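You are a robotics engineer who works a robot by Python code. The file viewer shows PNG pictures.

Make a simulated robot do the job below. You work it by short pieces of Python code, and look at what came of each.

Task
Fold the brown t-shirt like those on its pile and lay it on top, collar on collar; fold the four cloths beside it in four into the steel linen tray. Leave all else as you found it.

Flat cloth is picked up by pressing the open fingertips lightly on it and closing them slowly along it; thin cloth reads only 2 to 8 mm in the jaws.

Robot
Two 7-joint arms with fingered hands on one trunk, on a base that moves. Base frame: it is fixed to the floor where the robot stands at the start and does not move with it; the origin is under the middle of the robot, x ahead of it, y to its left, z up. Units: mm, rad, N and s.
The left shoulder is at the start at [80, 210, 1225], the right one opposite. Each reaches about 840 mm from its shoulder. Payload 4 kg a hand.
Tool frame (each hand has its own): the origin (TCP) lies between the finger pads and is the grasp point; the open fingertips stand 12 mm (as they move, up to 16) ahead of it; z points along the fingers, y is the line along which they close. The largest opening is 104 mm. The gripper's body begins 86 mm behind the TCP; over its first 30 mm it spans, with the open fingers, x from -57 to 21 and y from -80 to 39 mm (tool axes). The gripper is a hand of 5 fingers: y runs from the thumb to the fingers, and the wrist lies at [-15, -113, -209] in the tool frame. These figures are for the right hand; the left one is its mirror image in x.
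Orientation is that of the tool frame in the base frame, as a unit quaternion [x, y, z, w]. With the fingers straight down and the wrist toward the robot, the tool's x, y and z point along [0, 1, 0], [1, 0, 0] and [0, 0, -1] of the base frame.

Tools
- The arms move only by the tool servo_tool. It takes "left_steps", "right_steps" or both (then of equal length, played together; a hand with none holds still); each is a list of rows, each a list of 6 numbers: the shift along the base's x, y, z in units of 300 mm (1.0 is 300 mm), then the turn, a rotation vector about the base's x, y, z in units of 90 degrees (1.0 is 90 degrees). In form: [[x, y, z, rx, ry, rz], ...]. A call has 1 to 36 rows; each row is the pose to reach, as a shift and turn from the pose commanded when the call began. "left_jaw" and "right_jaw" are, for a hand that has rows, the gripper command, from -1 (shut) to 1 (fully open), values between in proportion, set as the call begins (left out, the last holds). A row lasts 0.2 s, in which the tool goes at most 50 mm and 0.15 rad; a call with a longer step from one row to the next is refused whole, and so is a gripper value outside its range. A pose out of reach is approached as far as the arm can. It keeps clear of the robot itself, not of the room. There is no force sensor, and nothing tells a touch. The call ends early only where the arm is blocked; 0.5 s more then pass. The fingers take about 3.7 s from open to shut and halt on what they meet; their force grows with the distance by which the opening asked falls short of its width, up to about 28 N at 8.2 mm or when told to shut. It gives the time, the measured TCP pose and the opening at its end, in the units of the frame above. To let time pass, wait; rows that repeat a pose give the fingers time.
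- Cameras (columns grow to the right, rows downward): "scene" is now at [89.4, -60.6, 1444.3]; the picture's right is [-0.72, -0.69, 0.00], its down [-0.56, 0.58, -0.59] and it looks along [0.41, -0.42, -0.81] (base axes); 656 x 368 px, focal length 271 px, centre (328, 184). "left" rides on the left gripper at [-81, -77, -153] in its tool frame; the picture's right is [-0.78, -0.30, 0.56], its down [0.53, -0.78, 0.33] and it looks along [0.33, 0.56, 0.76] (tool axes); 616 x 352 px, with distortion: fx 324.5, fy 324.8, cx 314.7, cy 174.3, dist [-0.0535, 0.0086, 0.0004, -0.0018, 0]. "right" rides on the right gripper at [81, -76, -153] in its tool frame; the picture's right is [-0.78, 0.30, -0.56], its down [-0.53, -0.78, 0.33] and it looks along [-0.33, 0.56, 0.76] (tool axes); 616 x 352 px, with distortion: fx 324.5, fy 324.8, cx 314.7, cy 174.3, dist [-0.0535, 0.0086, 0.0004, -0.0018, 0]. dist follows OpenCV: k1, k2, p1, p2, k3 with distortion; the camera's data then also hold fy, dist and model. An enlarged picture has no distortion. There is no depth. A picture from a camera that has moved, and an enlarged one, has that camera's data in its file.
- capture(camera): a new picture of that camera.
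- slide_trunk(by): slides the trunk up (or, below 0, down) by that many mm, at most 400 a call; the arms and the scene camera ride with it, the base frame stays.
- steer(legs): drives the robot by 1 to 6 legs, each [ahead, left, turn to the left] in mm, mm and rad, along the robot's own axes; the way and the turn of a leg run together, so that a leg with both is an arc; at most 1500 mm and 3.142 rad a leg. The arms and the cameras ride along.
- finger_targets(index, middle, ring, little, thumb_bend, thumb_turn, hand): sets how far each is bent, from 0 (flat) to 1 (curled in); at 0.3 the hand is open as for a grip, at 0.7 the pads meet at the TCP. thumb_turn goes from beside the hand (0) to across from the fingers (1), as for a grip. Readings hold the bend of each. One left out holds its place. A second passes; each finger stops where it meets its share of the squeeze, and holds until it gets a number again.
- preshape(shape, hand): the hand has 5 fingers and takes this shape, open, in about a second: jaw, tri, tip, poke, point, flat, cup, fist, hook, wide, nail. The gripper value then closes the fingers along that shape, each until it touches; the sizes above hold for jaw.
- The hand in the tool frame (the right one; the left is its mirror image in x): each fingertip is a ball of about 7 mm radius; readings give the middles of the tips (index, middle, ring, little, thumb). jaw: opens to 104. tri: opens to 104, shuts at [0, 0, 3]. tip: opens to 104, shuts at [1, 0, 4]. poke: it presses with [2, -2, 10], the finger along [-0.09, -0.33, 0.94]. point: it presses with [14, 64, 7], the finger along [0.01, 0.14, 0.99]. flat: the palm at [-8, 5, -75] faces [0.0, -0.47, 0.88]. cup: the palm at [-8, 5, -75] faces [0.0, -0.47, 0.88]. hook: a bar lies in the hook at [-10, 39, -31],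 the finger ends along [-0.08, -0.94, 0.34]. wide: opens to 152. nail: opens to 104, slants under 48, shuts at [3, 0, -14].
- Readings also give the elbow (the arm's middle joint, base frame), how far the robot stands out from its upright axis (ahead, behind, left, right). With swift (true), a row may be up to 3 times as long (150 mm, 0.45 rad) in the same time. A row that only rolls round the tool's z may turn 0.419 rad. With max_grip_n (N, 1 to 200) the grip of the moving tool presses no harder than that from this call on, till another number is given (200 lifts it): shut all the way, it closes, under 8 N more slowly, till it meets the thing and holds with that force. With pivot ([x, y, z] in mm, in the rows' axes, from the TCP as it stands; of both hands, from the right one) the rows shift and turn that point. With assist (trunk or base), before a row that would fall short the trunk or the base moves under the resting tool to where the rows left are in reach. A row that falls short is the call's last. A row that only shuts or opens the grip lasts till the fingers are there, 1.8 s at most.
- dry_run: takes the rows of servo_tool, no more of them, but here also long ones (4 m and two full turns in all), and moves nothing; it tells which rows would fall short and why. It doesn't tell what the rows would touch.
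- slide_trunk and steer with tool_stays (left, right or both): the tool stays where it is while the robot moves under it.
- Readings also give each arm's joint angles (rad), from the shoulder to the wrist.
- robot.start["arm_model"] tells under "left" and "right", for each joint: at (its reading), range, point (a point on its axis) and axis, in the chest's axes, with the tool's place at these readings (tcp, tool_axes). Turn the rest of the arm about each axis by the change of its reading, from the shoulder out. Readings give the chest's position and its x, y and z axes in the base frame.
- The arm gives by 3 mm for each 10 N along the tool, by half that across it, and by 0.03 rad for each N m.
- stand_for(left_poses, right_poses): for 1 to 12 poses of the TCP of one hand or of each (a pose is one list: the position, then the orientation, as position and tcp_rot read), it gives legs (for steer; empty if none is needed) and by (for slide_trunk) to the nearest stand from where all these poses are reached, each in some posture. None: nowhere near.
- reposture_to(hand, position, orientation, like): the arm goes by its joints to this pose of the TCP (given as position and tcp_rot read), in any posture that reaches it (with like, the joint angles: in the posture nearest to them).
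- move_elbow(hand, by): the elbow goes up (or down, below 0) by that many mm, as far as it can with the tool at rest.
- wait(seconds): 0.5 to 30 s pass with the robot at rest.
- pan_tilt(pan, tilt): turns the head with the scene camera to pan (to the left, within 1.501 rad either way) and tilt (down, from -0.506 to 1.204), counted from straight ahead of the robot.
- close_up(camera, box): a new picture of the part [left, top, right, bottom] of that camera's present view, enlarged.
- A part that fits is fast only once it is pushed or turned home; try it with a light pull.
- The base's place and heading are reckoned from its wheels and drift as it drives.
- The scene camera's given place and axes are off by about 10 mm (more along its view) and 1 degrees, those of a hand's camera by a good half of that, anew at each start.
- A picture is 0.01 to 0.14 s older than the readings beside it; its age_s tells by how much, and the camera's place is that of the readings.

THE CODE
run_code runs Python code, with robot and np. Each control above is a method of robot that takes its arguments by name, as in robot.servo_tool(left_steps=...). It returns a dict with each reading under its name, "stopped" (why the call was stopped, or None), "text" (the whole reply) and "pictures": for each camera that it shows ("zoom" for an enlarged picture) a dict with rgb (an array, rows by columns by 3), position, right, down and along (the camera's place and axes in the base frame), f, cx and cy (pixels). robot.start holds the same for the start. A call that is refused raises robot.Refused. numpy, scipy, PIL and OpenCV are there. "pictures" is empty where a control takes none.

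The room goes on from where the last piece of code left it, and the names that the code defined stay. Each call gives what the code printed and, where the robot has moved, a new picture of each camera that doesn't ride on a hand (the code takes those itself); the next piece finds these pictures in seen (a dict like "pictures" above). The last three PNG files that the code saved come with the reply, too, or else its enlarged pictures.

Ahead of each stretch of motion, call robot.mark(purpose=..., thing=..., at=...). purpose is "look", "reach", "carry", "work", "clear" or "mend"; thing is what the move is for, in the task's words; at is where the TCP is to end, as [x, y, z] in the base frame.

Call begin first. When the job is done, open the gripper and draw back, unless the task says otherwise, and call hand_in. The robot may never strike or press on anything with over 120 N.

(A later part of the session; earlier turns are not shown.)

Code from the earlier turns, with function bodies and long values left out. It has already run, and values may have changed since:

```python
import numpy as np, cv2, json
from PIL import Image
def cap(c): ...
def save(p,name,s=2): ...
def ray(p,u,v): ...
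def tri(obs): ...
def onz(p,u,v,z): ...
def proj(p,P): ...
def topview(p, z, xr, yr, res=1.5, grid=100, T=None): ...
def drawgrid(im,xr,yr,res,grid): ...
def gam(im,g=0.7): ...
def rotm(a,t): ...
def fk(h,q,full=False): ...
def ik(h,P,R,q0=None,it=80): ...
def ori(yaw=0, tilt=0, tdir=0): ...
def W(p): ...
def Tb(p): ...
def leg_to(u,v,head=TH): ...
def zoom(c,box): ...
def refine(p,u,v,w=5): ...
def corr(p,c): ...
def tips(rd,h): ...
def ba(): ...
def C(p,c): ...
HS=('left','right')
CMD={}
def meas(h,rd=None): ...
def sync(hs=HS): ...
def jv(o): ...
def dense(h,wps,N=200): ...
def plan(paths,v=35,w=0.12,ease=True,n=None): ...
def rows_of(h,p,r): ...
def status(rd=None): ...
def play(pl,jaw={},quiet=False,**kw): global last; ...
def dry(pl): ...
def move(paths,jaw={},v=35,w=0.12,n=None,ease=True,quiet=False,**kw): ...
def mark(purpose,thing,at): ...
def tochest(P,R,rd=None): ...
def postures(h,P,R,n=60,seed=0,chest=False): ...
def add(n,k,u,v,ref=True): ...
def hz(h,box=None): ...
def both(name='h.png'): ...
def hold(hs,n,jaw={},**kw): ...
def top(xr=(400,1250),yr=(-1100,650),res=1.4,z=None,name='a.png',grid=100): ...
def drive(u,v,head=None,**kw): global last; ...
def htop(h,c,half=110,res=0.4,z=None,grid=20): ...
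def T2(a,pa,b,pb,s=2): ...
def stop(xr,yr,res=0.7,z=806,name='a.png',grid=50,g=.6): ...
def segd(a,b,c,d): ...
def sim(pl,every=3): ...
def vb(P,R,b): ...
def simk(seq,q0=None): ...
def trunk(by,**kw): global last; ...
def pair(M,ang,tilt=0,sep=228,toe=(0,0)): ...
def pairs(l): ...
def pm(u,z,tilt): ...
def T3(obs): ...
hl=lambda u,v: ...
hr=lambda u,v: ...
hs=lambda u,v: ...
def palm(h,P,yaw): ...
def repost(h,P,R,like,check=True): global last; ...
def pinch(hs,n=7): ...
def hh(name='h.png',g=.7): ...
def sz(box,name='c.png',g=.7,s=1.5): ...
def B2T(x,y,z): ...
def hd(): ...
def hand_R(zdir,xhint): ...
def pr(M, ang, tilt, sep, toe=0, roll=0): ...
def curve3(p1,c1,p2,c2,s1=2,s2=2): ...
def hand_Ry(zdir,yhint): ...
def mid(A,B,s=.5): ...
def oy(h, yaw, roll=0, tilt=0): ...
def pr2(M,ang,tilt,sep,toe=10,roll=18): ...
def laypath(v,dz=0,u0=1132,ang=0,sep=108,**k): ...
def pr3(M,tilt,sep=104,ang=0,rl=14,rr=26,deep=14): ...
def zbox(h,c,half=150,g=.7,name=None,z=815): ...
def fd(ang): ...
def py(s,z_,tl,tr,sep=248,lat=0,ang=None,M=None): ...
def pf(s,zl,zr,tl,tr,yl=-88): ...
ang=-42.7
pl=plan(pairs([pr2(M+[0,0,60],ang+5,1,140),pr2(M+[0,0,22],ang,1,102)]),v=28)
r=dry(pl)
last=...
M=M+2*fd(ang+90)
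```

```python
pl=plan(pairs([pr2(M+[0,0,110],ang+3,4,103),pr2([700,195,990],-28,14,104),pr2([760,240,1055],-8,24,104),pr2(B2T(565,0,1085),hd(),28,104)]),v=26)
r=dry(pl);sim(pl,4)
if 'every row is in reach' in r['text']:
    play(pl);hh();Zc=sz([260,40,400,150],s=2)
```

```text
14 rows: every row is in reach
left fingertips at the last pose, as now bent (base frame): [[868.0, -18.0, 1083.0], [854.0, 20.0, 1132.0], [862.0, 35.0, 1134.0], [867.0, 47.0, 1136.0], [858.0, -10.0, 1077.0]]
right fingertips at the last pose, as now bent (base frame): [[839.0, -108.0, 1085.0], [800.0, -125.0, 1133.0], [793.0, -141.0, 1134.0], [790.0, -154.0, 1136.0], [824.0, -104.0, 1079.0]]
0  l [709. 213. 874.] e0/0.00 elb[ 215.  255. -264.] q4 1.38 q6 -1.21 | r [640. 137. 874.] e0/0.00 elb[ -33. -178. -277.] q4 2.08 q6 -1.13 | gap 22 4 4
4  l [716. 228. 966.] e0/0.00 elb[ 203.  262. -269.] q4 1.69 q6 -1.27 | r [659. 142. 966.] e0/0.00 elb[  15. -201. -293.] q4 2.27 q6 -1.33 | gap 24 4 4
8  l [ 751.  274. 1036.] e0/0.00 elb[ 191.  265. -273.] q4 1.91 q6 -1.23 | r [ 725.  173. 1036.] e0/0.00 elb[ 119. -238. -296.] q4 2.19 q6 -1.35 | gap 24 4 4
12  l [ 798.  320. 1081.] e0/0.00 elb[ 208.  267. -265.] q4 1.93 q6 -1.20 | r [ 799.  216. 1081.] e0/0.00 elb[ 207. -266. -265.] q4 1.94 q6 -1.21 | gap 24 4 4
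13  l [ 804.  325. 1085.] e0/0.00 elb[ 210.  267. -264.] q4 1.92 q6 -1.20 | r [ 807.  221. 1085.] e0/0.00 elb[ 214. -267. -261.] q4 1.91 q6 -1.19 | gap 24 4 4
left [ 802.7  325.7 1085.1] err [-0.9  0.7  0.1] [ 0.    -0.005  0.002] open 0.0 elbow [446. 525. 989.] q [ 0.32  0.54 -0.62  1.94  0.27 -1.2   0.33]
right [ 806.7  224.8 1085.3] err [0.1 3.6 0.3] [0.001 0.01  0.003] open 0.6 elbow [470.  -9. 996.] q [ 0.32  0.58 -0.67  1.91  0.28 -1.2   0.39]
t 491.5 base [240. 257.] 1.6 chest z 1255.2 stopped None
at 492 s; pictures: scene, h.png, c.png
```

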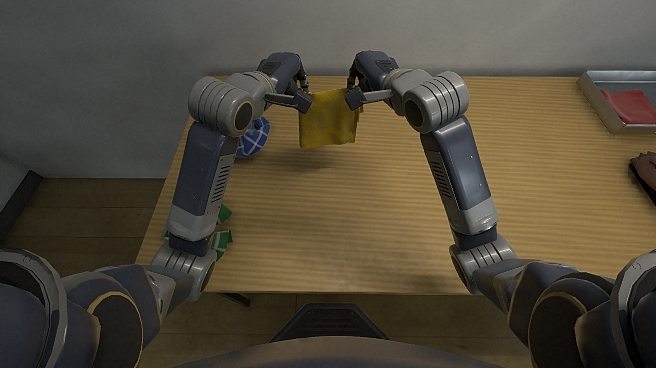

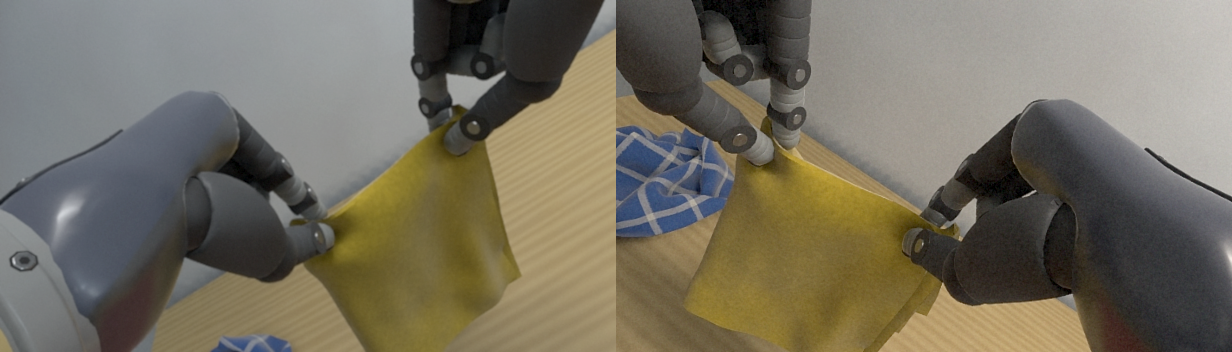

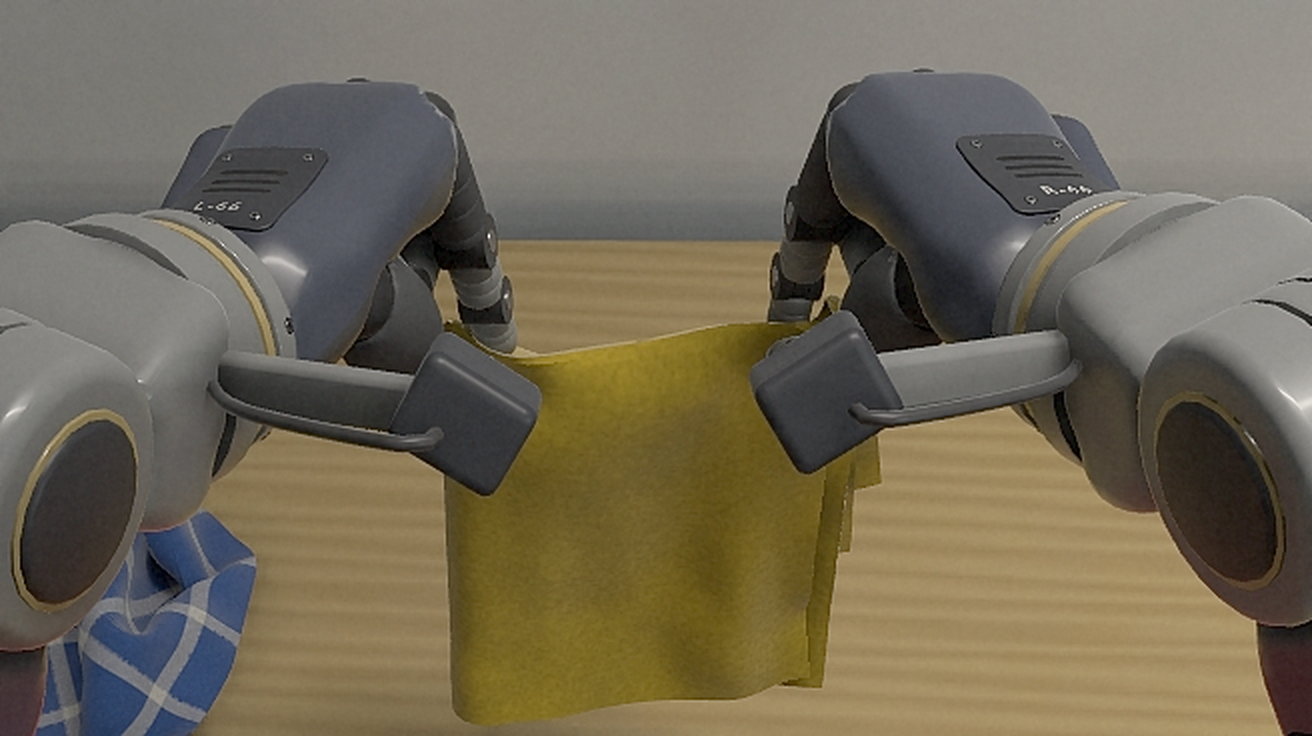

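```python
mark('carry','yellow cloth',[1005,-850,852])
drive(270,-800,0)
p=cap('scene');Image.fromarray(gam(p['rgb'],.7)).resize((1312,736),Image.LANCZOS).save('c.png')
p=stop((880,1260),(-1120,-580),0.6,z=850)
```

```text
left [ 840.4 -711.2 1084.7] err [-0.9  0.7  0.1] [-0.002 -0.003  0.002] open 0.0 elbow [ 485. -510.  989.] q [ 0.32  0.54 -0.62  1.94  0.28 -1.2   0.33]
right [ 843.1 -812.2 1085.1] err [0.1 3.6 0.3] [0.002 0.01  0.003] open 0.6 elbow [  504. -1044.   995.] q [ 0.32  0.58 -0.67  1.91  0.28 -1.2   0.39]
t 497.5 base [ 283. -778.] 1.0 chest z 1255.2 stopped None
at 498 s; pictures: scene, c.png, a.png
```

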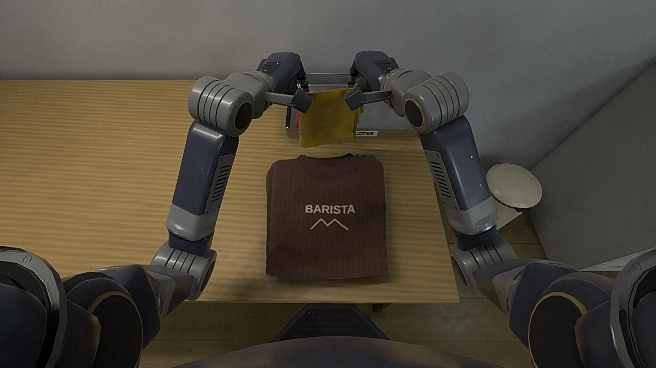

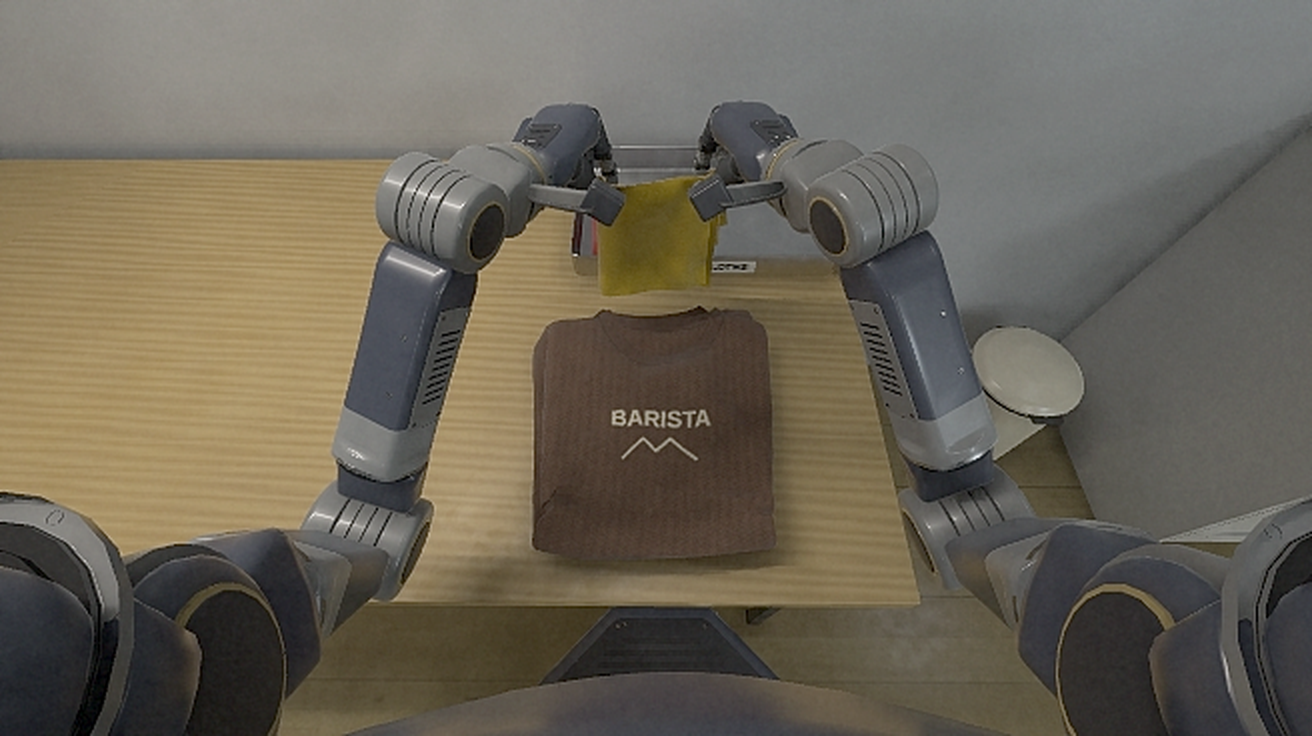

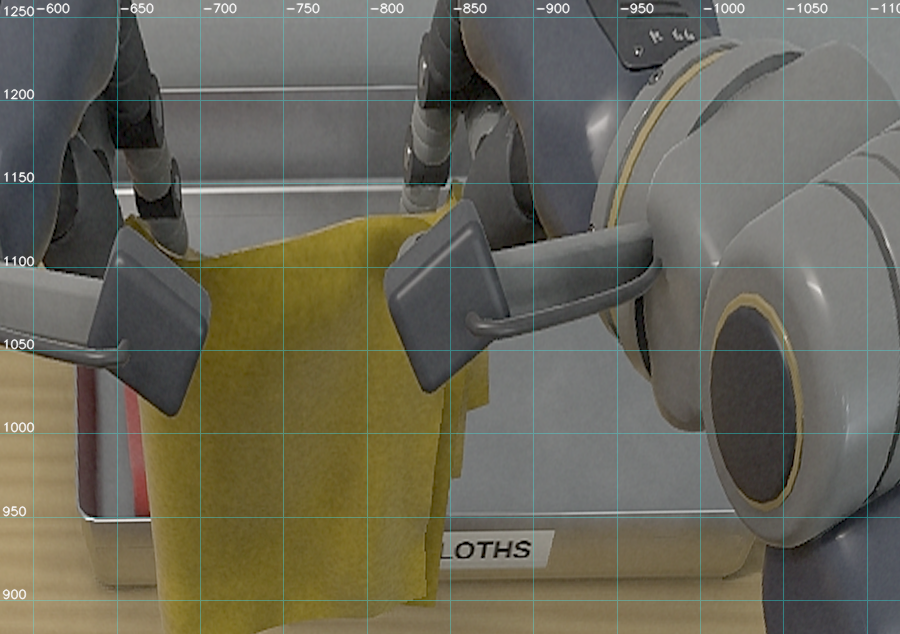

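```python
def traylay(vv,u0=1112,u1=1010,dz=0,sep=104,ang=0):
    return [pr2([u,vv,z_+dz],ang,t,sep) for u,z_,t in [(u0,985,52),(u0,950,52),(u0-32,930,49),(u0-68,902,41),(u1+4,870,29),(u1,852,18)]]
for tz in (1170,1150):
    bb=(283,-778,1.0,tz);print(tz)
    simk([(bb,pr2([900,-800,1060],0,35,104))]+[(bb,d_) for d_ in traylay(-888)])
```

```text
1170
(283, -778, 1.0, 1170)  l [ 617.   19. -110.] e0/0.00 elb[ 273.  259. -224.] q4 1.72 q6 -1.10 | r [ 616.  -85. -110.] e0/0.00 elb[ 253. -288. -231.] q4 1.79 q6 -1.11 | gap 24 4 4
(283, -778, 1.0, 1170)  l [ 828.  -72. -185.] e0/0.00 elb[ 335.  134. -137.] q4 0.32 q6 0.06 | r [ 826. -176. -185.] e0/0.00 elb[ 312. -291. -170.] q4 0.66 q6 -0.31 | gap 24 4 4
(283, -778, 1.0, 1170)  l [ 828.  -72. -220.] e0/0.00 elb[ 334.  123. -130.] q4 0.15 q6 0.20 | r [ 826. -176. -220.] e0/0.00 elb[ 310. -271. -181.] q4 0.57 q6 -0.36 | gap 24 4 4
(283, -778, 1.0, 1170)  l [ 796.  -72. -240.] e0/0.00 elb[ 307.  141. -181.] q4 0.50 q6 0.00 | r [ 794. -176. -240.] e0/0.00 elb[ 282. -297. -202.] q4 0.78 q6 -0.29 | gap 24 4 4
(283, -778, 1.0, 1170)  l [ 760.  -71. -268.] e0/0.00 elb[ 294.  168. -205.] q4 0.72 q6 -0.23 | r [ 758. -175. -268.] e0/0.00 elb[ 262. -334. -202.] q4 0.95 q6 -0.27 | gap 24 4 4
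(283, -778, 1.0, 1170)  l [ 730.  -71. -300.] e0/0.00 elb[ 293.  180. -208.] q4 0.80 q6 -0.46 | r [ 728. -175. -300.] e0/0.00 elb[ 255. -338. -206.] q4 1.02 q6 -0.48 | gap 24 4 4
(283, -778, 1.0, 1170)  l [ 726.  -71. -318.] e0/0.00 elb[ 311.  174. -186.] q4 0.67 q6 -0.60 | r [ 724. -175. -318.] e0/0.00 elb[ 277. -336. -186.] q4 0.91 q6 -0.65 | gap 24 4 4
1150
(283, -778, 1.0, 1150)  l [617.  19. -90.] e0/0.00 elb[ 285.  259. -213.] q4 1.72 q6 -1.15 | r [616. -85. -90.] e0/0.00 elb[ 267. -290. -219.] q4 1.78 q6 -1.16 | gap 24 4 4
(283, -778, 1.0, 1150)  l [ 828.  -72. -165.] e0/0.00 elb[ 339.  144. -134.] q4 0.39 q6 -0.01 | r [ 826. -176. -165.] e0/0.00 elb[ 314. -298. -163.] q4 0.70 q6 -0.30 | gap 24 4 4
(283, -778, 1.0, 1150)  l [ 828.  -72. -200.] e0/0.00 elb[ 333.  129. -136.] q4 0.27 q6 0.11 | r [ 826. -176. -200.] e0/0.00 elb[ 311. -279. -177.] q4 0.62 q6 -0.34 | gap 24 4 4
(283, -778, 1.0, 1150)  l [ 796.  -72. -220.] e0/0.00 elb[ 311.  150. -179.] q4 0.56 q6 -0.07 | r [ 794. -176. -220.] e0/0.00 elb[ 284. -306. -196.] q4 0.82 q6 -0.28 | gap 24 4 4
(283, -778, 1.0, 1150)  l [ 760.  -71. -248.] e0/0.00 elb[ 298.  173. -201.] q4 0.77 q6 -0.29 | r [ 758. -175. -248.] e0/0.00 elb[ 263. -329. -204.] q4 0.99 q6 -0.34 | gap 24 4 4
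(283, -778, 1.0, 1150)  l [ 730.  -71. -280.] e0/0.00 elb[ 296.  181. -205.] q4 0.84 q6 -0.51 | r [ 728. -175. -280.] e0/0.00 elb[ 257. -332. -208.] q4 1.06 q6 -0.56 | gap 24 4 4
(283, -778, 1.0, 1150)  l [ 726.  -71. -298.] e0/0.00 elb[ 314.  174. -183.] q4 0.72 q6 -0.66 | r [ 724. -175. -298.] e0/0.00 elb[ 278. -331. -188.] q4 0.95 q6 -0.72 | gap 24 4 4
at 498 s; pictures: none, as the robot has not moved
```

```python
trunk(1150-last['chest position'][2],tool_stays='both')
vv=-888;TLay=traylay(vv)
pl=plan(pairs([pr2([990,-840,1050],0,42,104),TLay[0]]),v=32)
r=dry(pl)
if 'every row is in reach' in r['text']:
    play(pl);hh();Zc=sz([310,10,450,130],s=2);Rf=C(cap('right'),'right');Lf=C(cap('left'),'left')
```

```text
left [ 840.6 -712.7 1085.5] err [-0.7 -0.9  0.9] [-0.002 -0.002 -0.002] open 0.0 elbow [ 569. -501.  950.] q [ 0.24  0.89 -0.52  1.92  0.4  -1.49  0.45]
right [ 843.  -812.8 1086. ] err [0.1 3.  1.2] [0.002 0.01  0.003] open 0.6 elbow [  584. -1048.   957.] q [ 0.24  0.92 -0.56  1.9   0.41 -1.48  0.5 ]
t 500.5 base [ 283. -778.] 1.0 chest z 1152.4 stopped None
12 rows: every row is in reach
left fingertips at the last pose, as now bent (base frame): [[699.0, -1209.0, 986.0], [669.0, -1163.0, 1019.0], [676.0, -1147.0, 1021.0], [681.0, -1135.0, 1023.0], [692.0, -1201.0, 975.0]]
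right fingertips at the last pose, as now bent (base frame): [[665.0, -1297.0, 989.0], [610.0, -1306.0, 1021.0], [602.0, -1322.0, 1021.0], [598.0, -1334.0, 1023.0], [655.0, -1292.0, 978.0]]
left [1111.3 -836.4  985.5] err [-0.7 -0.4  0.5] [0.001 0.001 0.   ] open 0.0 elbow [ 618. -623. 1009.] q [-0.25  1.15 -0.33  0.45 -0.15 -0.04  0.5 ]
right [1111.4 -936.9  985. ] err [-0.6  3.1  0. ] [0.003 0.008 0.005] open 0.6 elbow [  600. -1064.   980.] q [ 0.29  1.03 -0.52  0.73  1.54 -0.32 -1.02]
t 504.1 base [ 283. -778.] 1.0 chest z 1149.7 stopped None
at 505 s; pictures: scene, h.png, c.png
```

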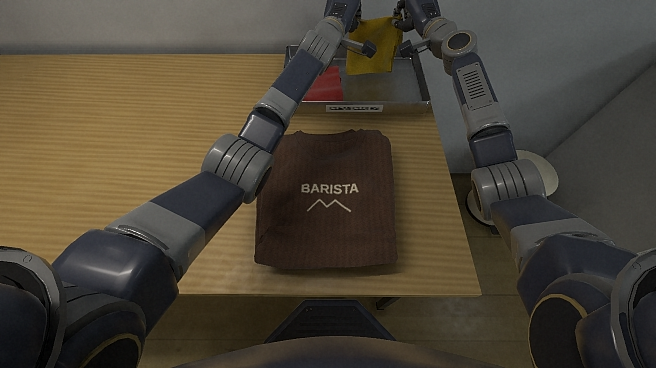

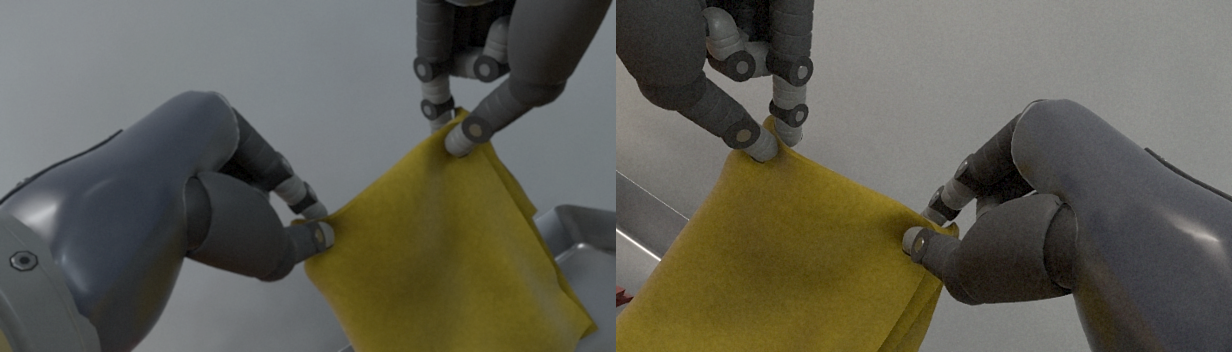

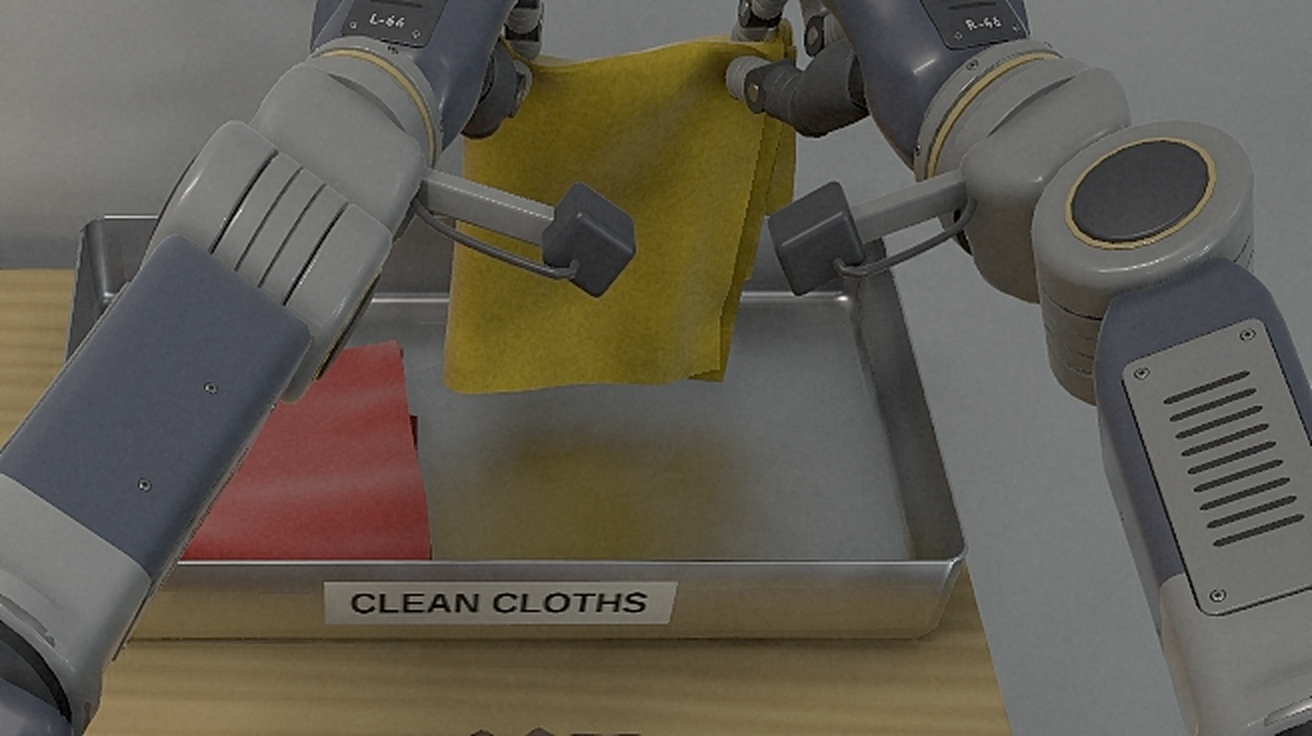

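```python
print('near R',T3([(Zc,724/2,381/2),(Lf,597,329)]))
Lz=C(zoom('left',[440,160,616,352]),'left');Image.fromarray(gam(Lz['rgb'],.6)).resize((1232,704),Image.LANCZOS).save('l.png')
for x,y in [(450,390),(753,279)]:
    o,d=ray(Zc,x/2,y/2);o=Tb(o);d=Tb(d)
    for u in (1090,1110,1130,1150,1170): P=o+d*(u-o[0])/d[0];print(P.round(0),[np.linalg.norm(P-CMD[h][0]).round() for h in HS],(2*proj(Lz,W(P))).round())
```

```text
near R (array([1110. , -953.9,  823.6]), [0.9, 0.9])
[1090. -815.  833.] [np.float64(155.0), np.float64(198.0)] [ 468. 1112.]
[1110. -816.  818.] [np.float64(168.0), np.float64(208.0)] [ 471. 1063.]
[1130. -817.  803.] [np.float64(184.0), np.float64(221.0)] [ 474. 1024.]
[1150. -818.  787.] [np.float64(202.0), np.float64(235.0)] [476. 991.]
[1170. -819.  772.] [np.float64(221.0), np.float64(252.0)] [478. 964.]
[1090. -952.  895.] [np.float64(149.0), np.float64(94.0)] [1011.  318.]
[1110. -957.  881.] [np.float64(160.0), np.float64(105.0)] [969. 334.]
[1130. -962.  868.] [np.float64(173.0), np.float64(121.0)] [936. 347.]
[1150. -967.  854.] [np.float64(189.0), np.float64(139.0)] [909. 357.]
[1170. -972.  840.] [np.float64(207.0), np.float64(159.0)] [886. 366.]
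at 505 s; pictures: l.png
```

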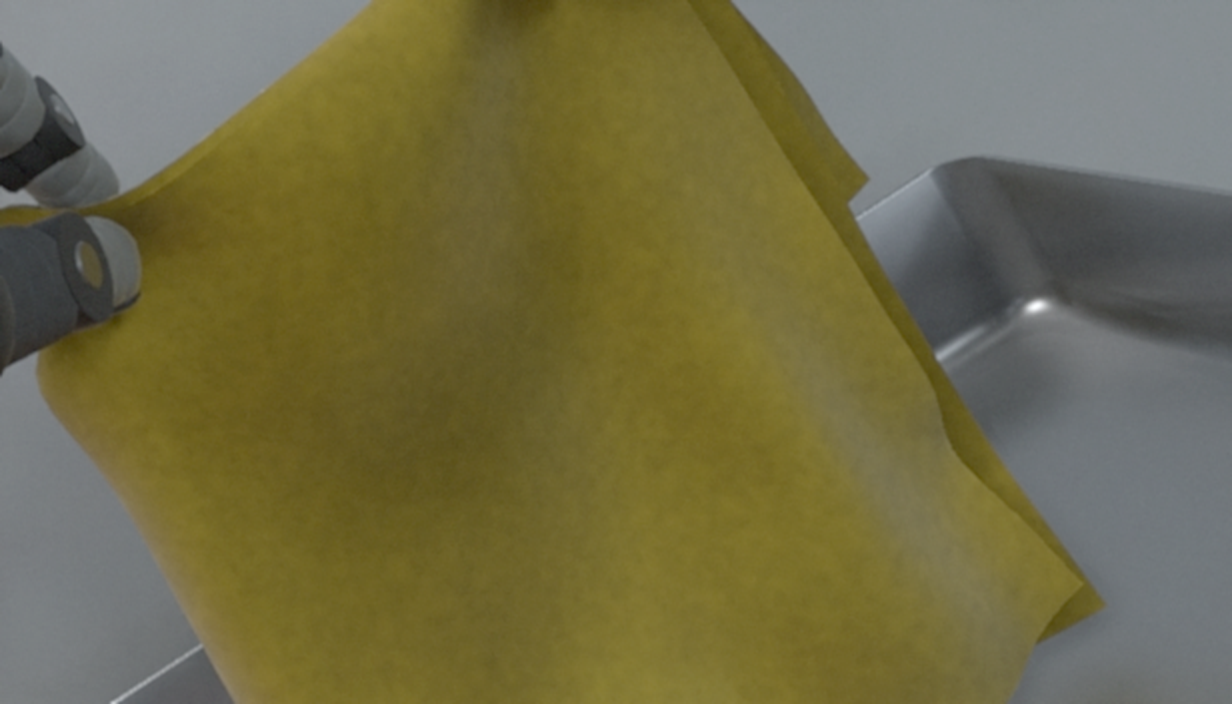

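```python
vv=-892
lay=[pr2([u,vv,z_],0,t,104) for u,z_,t in [(1112,963,52),(1080,952,50),(1036,926,43),(1002,889,33),(994,868,25),(1009,854,18)]]
pl=plan(pairs(lay),v=20);r=dry(pl)
if 'every row is in reach' in r['text']:
    play(pl);hh();Zc=sz([300,40,440,130],s=2)
```

```text
12 rows: every row is in reach
left fingertips at the last pose, as now bent (base frame): [[602.0, -1172.0, 852.0], [596.0, -1137.0, 905.0], [604.0, -1121.0, 907.0], [610.0, -1110.0, 908.0], [592.0, -1163.0, 849.0]]
right fingertips at the last pose, as now bent (base frame): [[570.0, -1260.0, 853.0], [538.0, -1280.0, 906.0], [531.0, -1296.0, 906.0], [528.0, -1308.0, 908.0], [555.0, -1254.0, 852.0]]
left [1007.7 -839.8  854.6] err [-1.3  0.2  0.6] [-0.005 -0.008 -0.001] open 0.0 elbow [ 590. -598.  962.] q [-0.18  0.95 -0.45  0.77  0.3  -0.67  0.37]
right [1008.3 -941.1  854.2] err [-0.7  2.9  0.2] [0.003 0.006 0.004] open 0.6 elbow [  563. -1086.   947.] q [ 0.42  0.88 -0.65  0.98  0.86 -0.8  -0.13]
t 508.2 base [ 283. -778.] 1.0 chest z 1149.9 stopped None
at 508 s; pictures: scene, h.png, c.png
```

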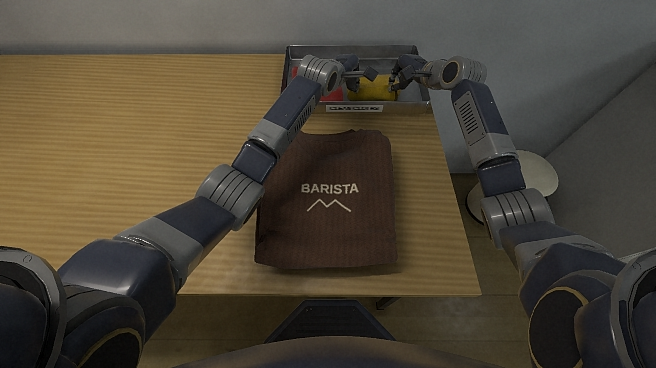

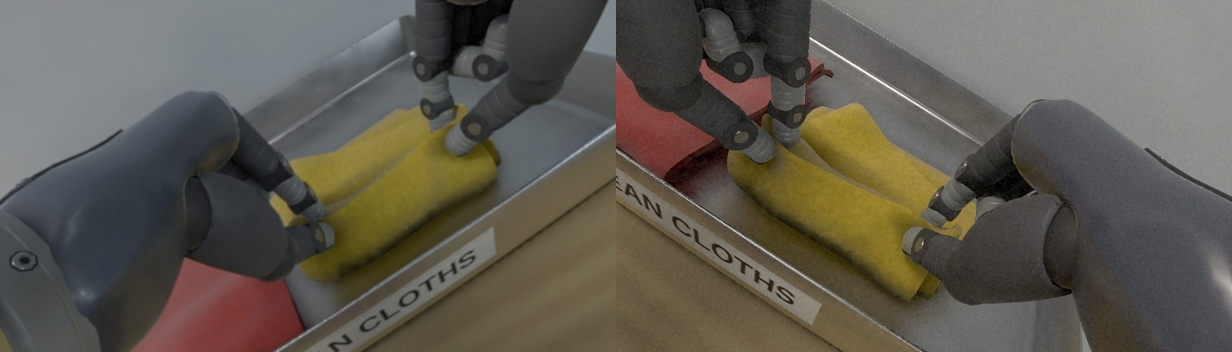

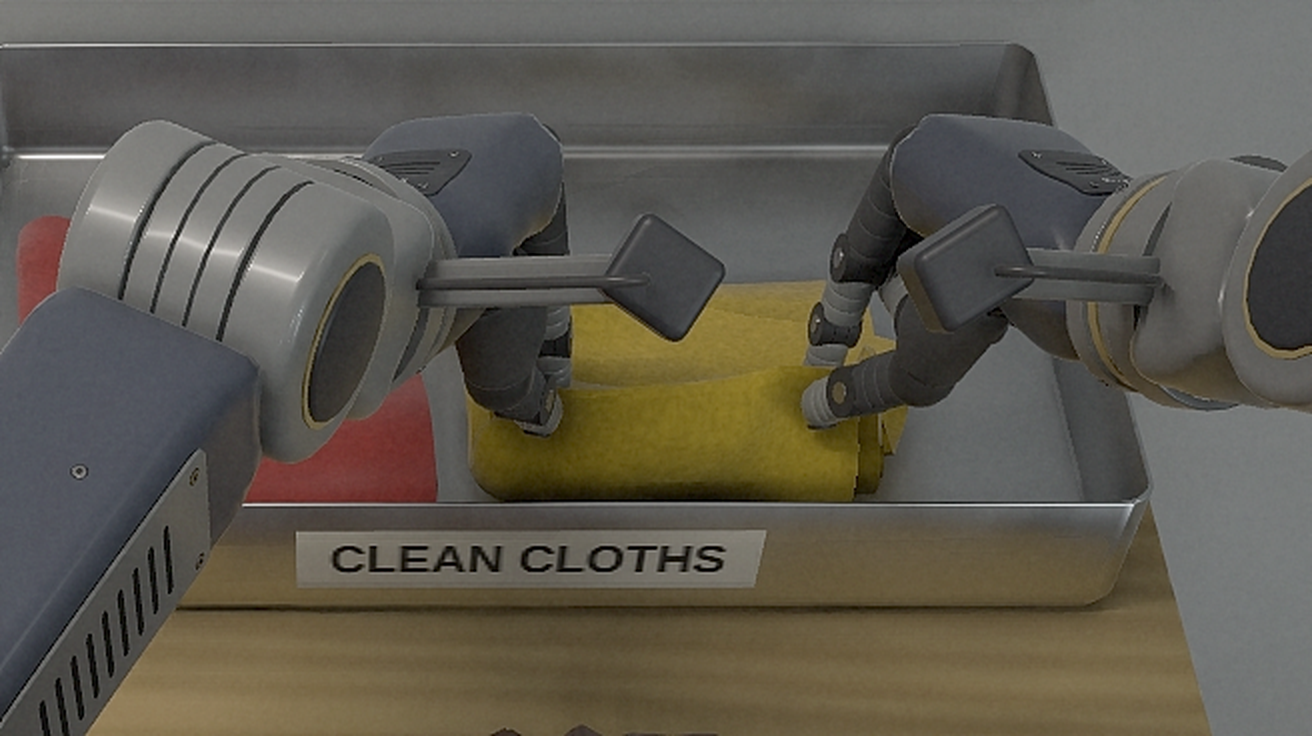

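```python
Lz=C(zoom('left',[250,80,540,300]),'left');Rz=C(zoom('right',[90,80,380,320]),'right')
Image.fromarray(gam(Lz['rgb'],.7)).resize((1232,704),Image.LANCZOS).save('l.png');Image.fromarray(gam(Rz['rgb'],.7)).resize((1232,704),Image.LANCZOS).save('r.png')
for x,y in [(740,285),(600,303),(730,312)]: print(Tb(onz(Zc,x/2,y/2,818)).round(0),Tb(onz(Zc,x/2,y/2,832)).round(0))
```

```text
[1105. -922.  818.] [1087. -918.  832.]
[1094. -868.  818.] [1076. -865.  832.]
[1090. -917.  818.] [1072. -913.  832.]
at 508 s; pictures: l.png, r.png
```

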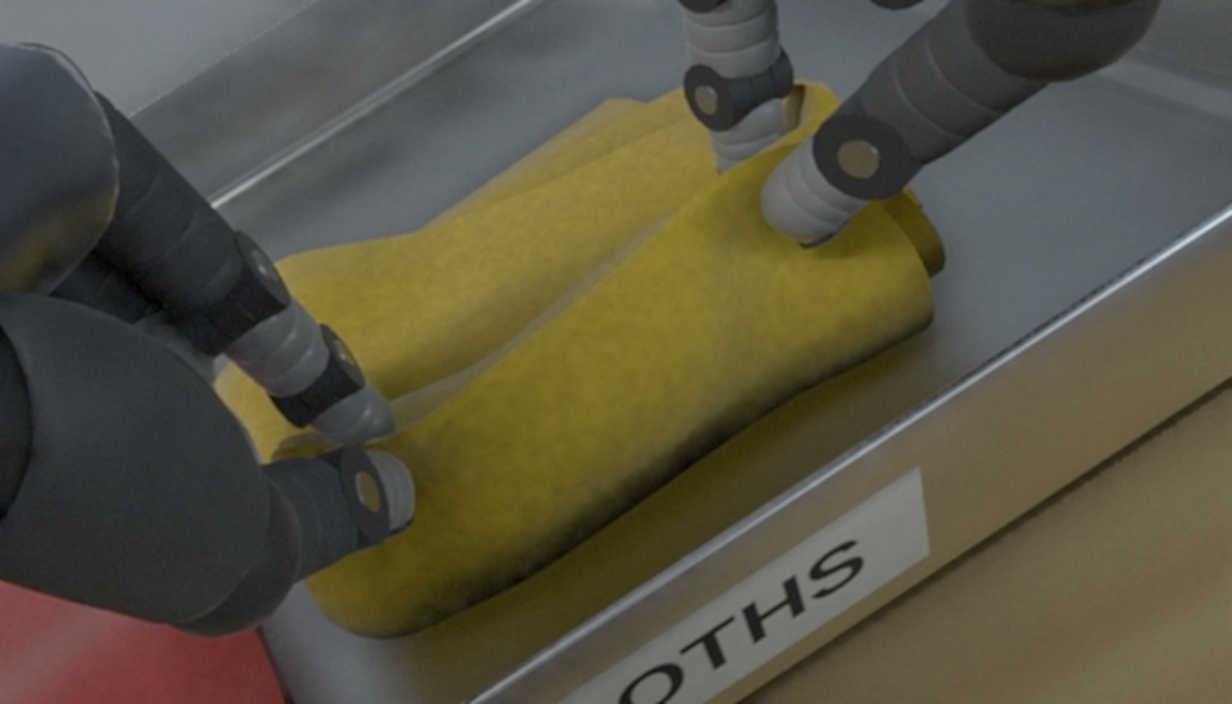

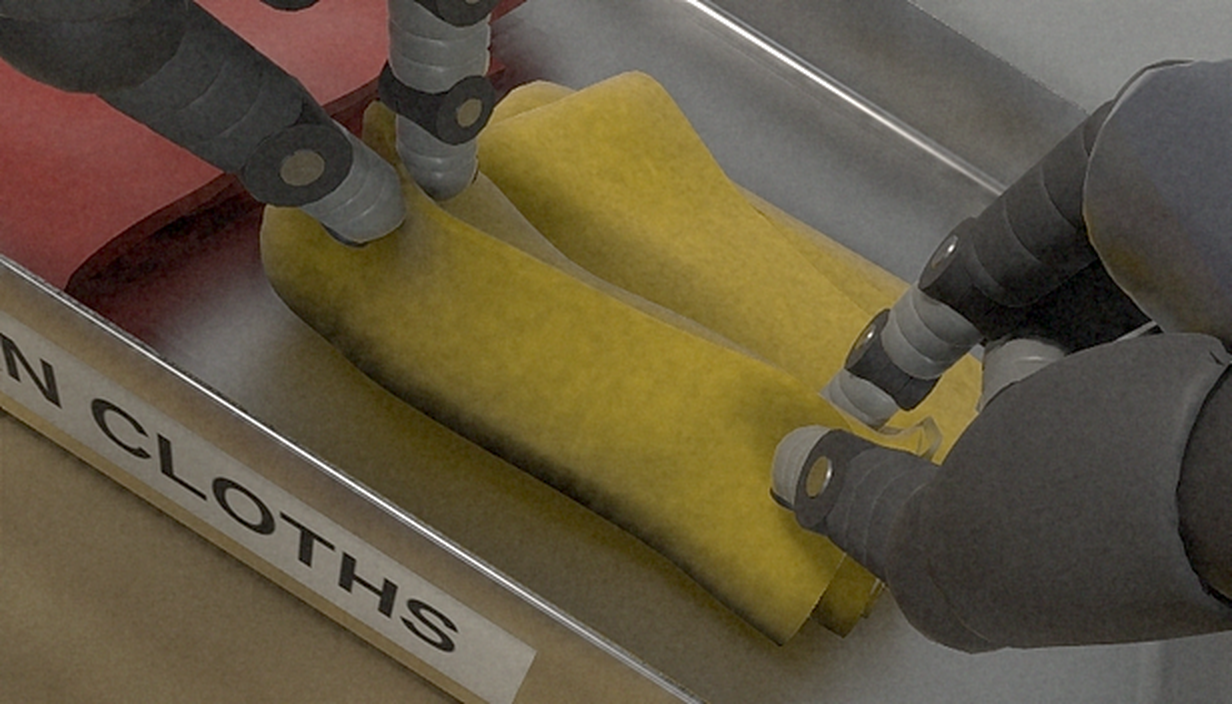

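```python
print('thin edge');curve3(Lz,[(450,218),(520,190),(590,160)],Rz,[(730,180),(770,222),(820,270),(870,315)])
print('thin edge/scene');curve3(Lz,[(520,190),(590,160),(660,128)],Zc,[(690,308),(730,312),(770,325),(810,335)])
print('outer edge');curve3(Lz,[(450,210),(520,160),(590,112)],Rz,[(735,182),(800,215),(850,250),(905,285)])
print('left part');curve3(Lz,[(280,262),(330,247),(400,235)],Rz,[(600,82),(640,73),(670,100),(700,145),(730,180)])
print('valley');curve3(Lz,[(420,390),(500,350),(580,280)],Rz,[(480,175),(540,230),(590,275),(700,330)])
print('front');curve3(Lz,[(500,590),(650,500),(800,395)],Rz,[(280,300),(400,400),(520,475),(660,560),(770,640)])
```

```text
thin edge
(450, 218) [([1097.3, -892.1, 819.9], 0.0)]
(520, 190) [([1090.2, -911.6, 820.6], 0.0)]
(590, 160) [([1084.4, -930.9, 820.9], 0.0)]
thin edge/scene
(520, 190) [([1020.1, -892.6, 873.6], 0.0)]
(590, 160) [([1022.3, -907.9, 869.2], 0.0)]
(660, 128) [([988.4, -907.2, 893.6], 0.0)]
outer edge
(450, 210) [([1209.6, -913.5, 740.5], 0.0)]
(520, 160) [([1144.5, -930.4, 790.0], 0.0)]
(590, 112) [([1086.8, -936.0, 833.4], 0.5)]
left part
(280, 262) [([1086.6, -845.7, 844.5], 0.0), ([1105.9, -845.3, 831.8], 0.0)]
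(330, 247) [([1045.4, -857.4, 868.3], 0.0), ([1099.3, -859.1, 831.7], 0.0)]
(400, 235) [([1100.2, -877.8, 822.0], 0.1)]
valley
(420, 390) [([1041.5, -858.2, 823.4], 0.0)]
(500, 350) [([1090.7, -887.0, 772.5], 0.0)]
(580, 280) [([1023.1, -897.6, 843.3], 0.0)]
front
(500, 590) [([998.1, -849.5, 803.5], 0.0)]
(650, 500) [([1003.6, -888.1, 793.9], 0.0)]
(800, 395) [([996.1, -923.9, 807.6], 0.0)]
at 508 s; pictures: none, as the robot has not moved
```

```python
mark('clear','yellow cloth',[930,-800,980])
move(pairs([pr2([1008,vv,868],0,15,104)]),{'left':48,'right':48},n=7,ease=False)
both('a.png');hh();Zc=sz([300,40,440,130],s=2)
```

```text
left [1007.  -839.8  867.8] err [-1.   0.2 -0.2] [ 0.    -0.006  0.001] open 48.6 elbow [ 597. -601.  973.] q [-0.19  1.   -0.44  0.76  0.33 -0.76  0.36]
right [1007.6 -941.1  867.8] err [-0.4  2.9 -0.2] [0.008 0.006 0.003] open 48.9 elbow [  573. -1088.   959.] q [ 0.41  0.93 -0.65  0.97  0.85 -0.88 -0.08]
t 510.2 base [ 283. -778.] 1.0 chest z 1149.9 stopped None
at 510 s; pictures: scene, a.png, h.png, c.png
```

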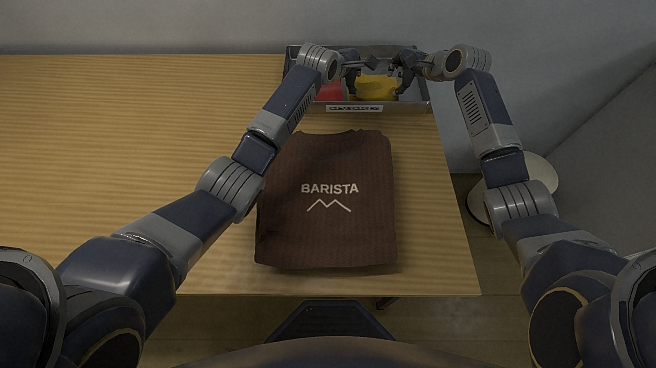

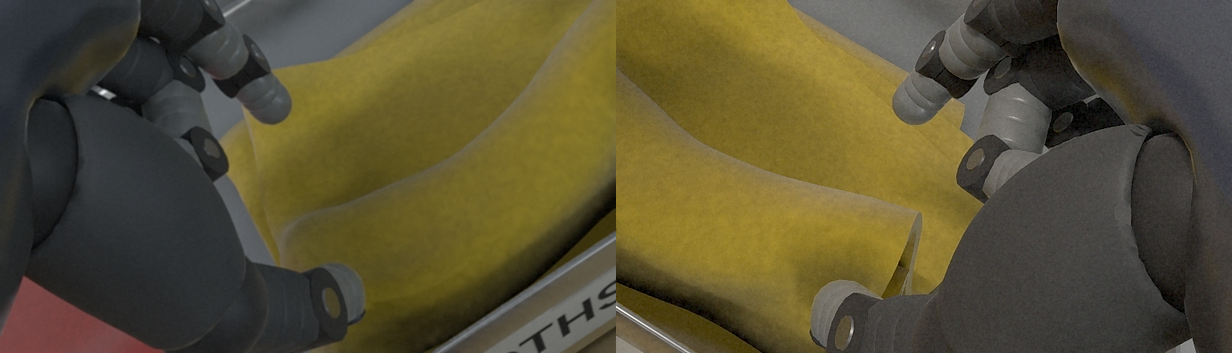

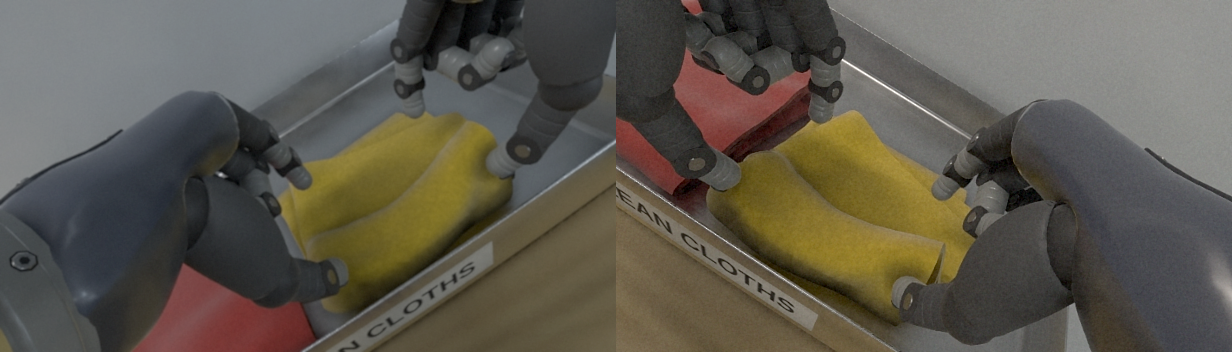

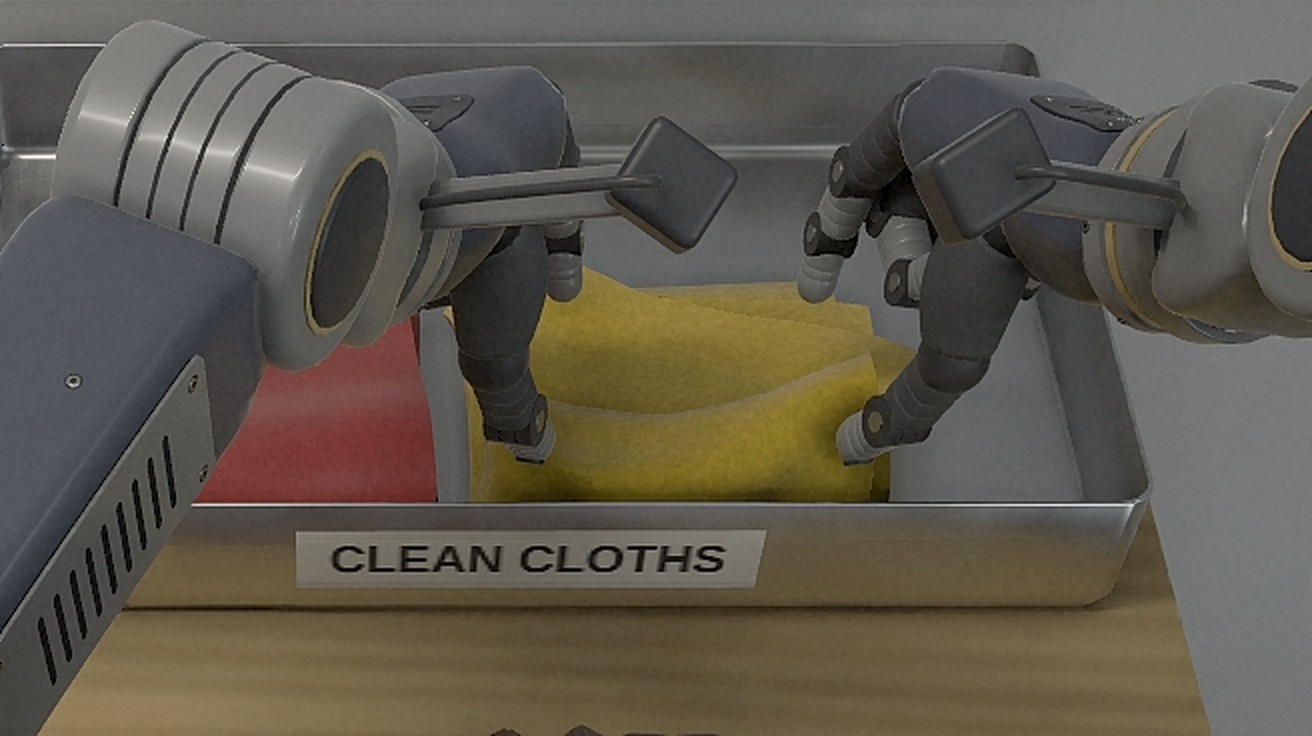

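```python
Lc=CMD['left'][0];Rc=CMD['right'][0];fin=pr2([900,-860,985],0,20,240,8,8)
move({'left':[Lc+[-14,2,5],Lc+[-32,6,20],Lc+[-52,20,60],fin['left']],'right':[Rc+[-14,-2,5],Rc+[-32,-6,20],Rc+[-52,-15,60],fin['right']]},v=22)
Zc=sz([300,40,440,130],s=2);Lz=zbox('left',(1040,-890),100);Rz=zbox('right',(1040,-890),100)
```

```text
left [ 898.8 -739.9  984.8] err [-1.2  0.1 -0.2] [ 0.004  0.    -0.   ] open 48.6 elbow [ 560. -547.  930.] q [ 0.04  0.8  -0.5   1.62  0.13 -1.35  0.4 ]
right [ 900.  -976.9  984.9] err [-0.   3.1 -0.1] [0.005 0.009 0.001] open 48.9 elbow [  526. -1130.   941.] q [ 0.67  0.85 -0.73  1.69  0.59 -1.28  0.22]
t 513.0 base [ 283. -778.] 1.0 chest z 1150.3 stopped None
at 513 s; pictures: scene, c.png, l.png, r.png
```

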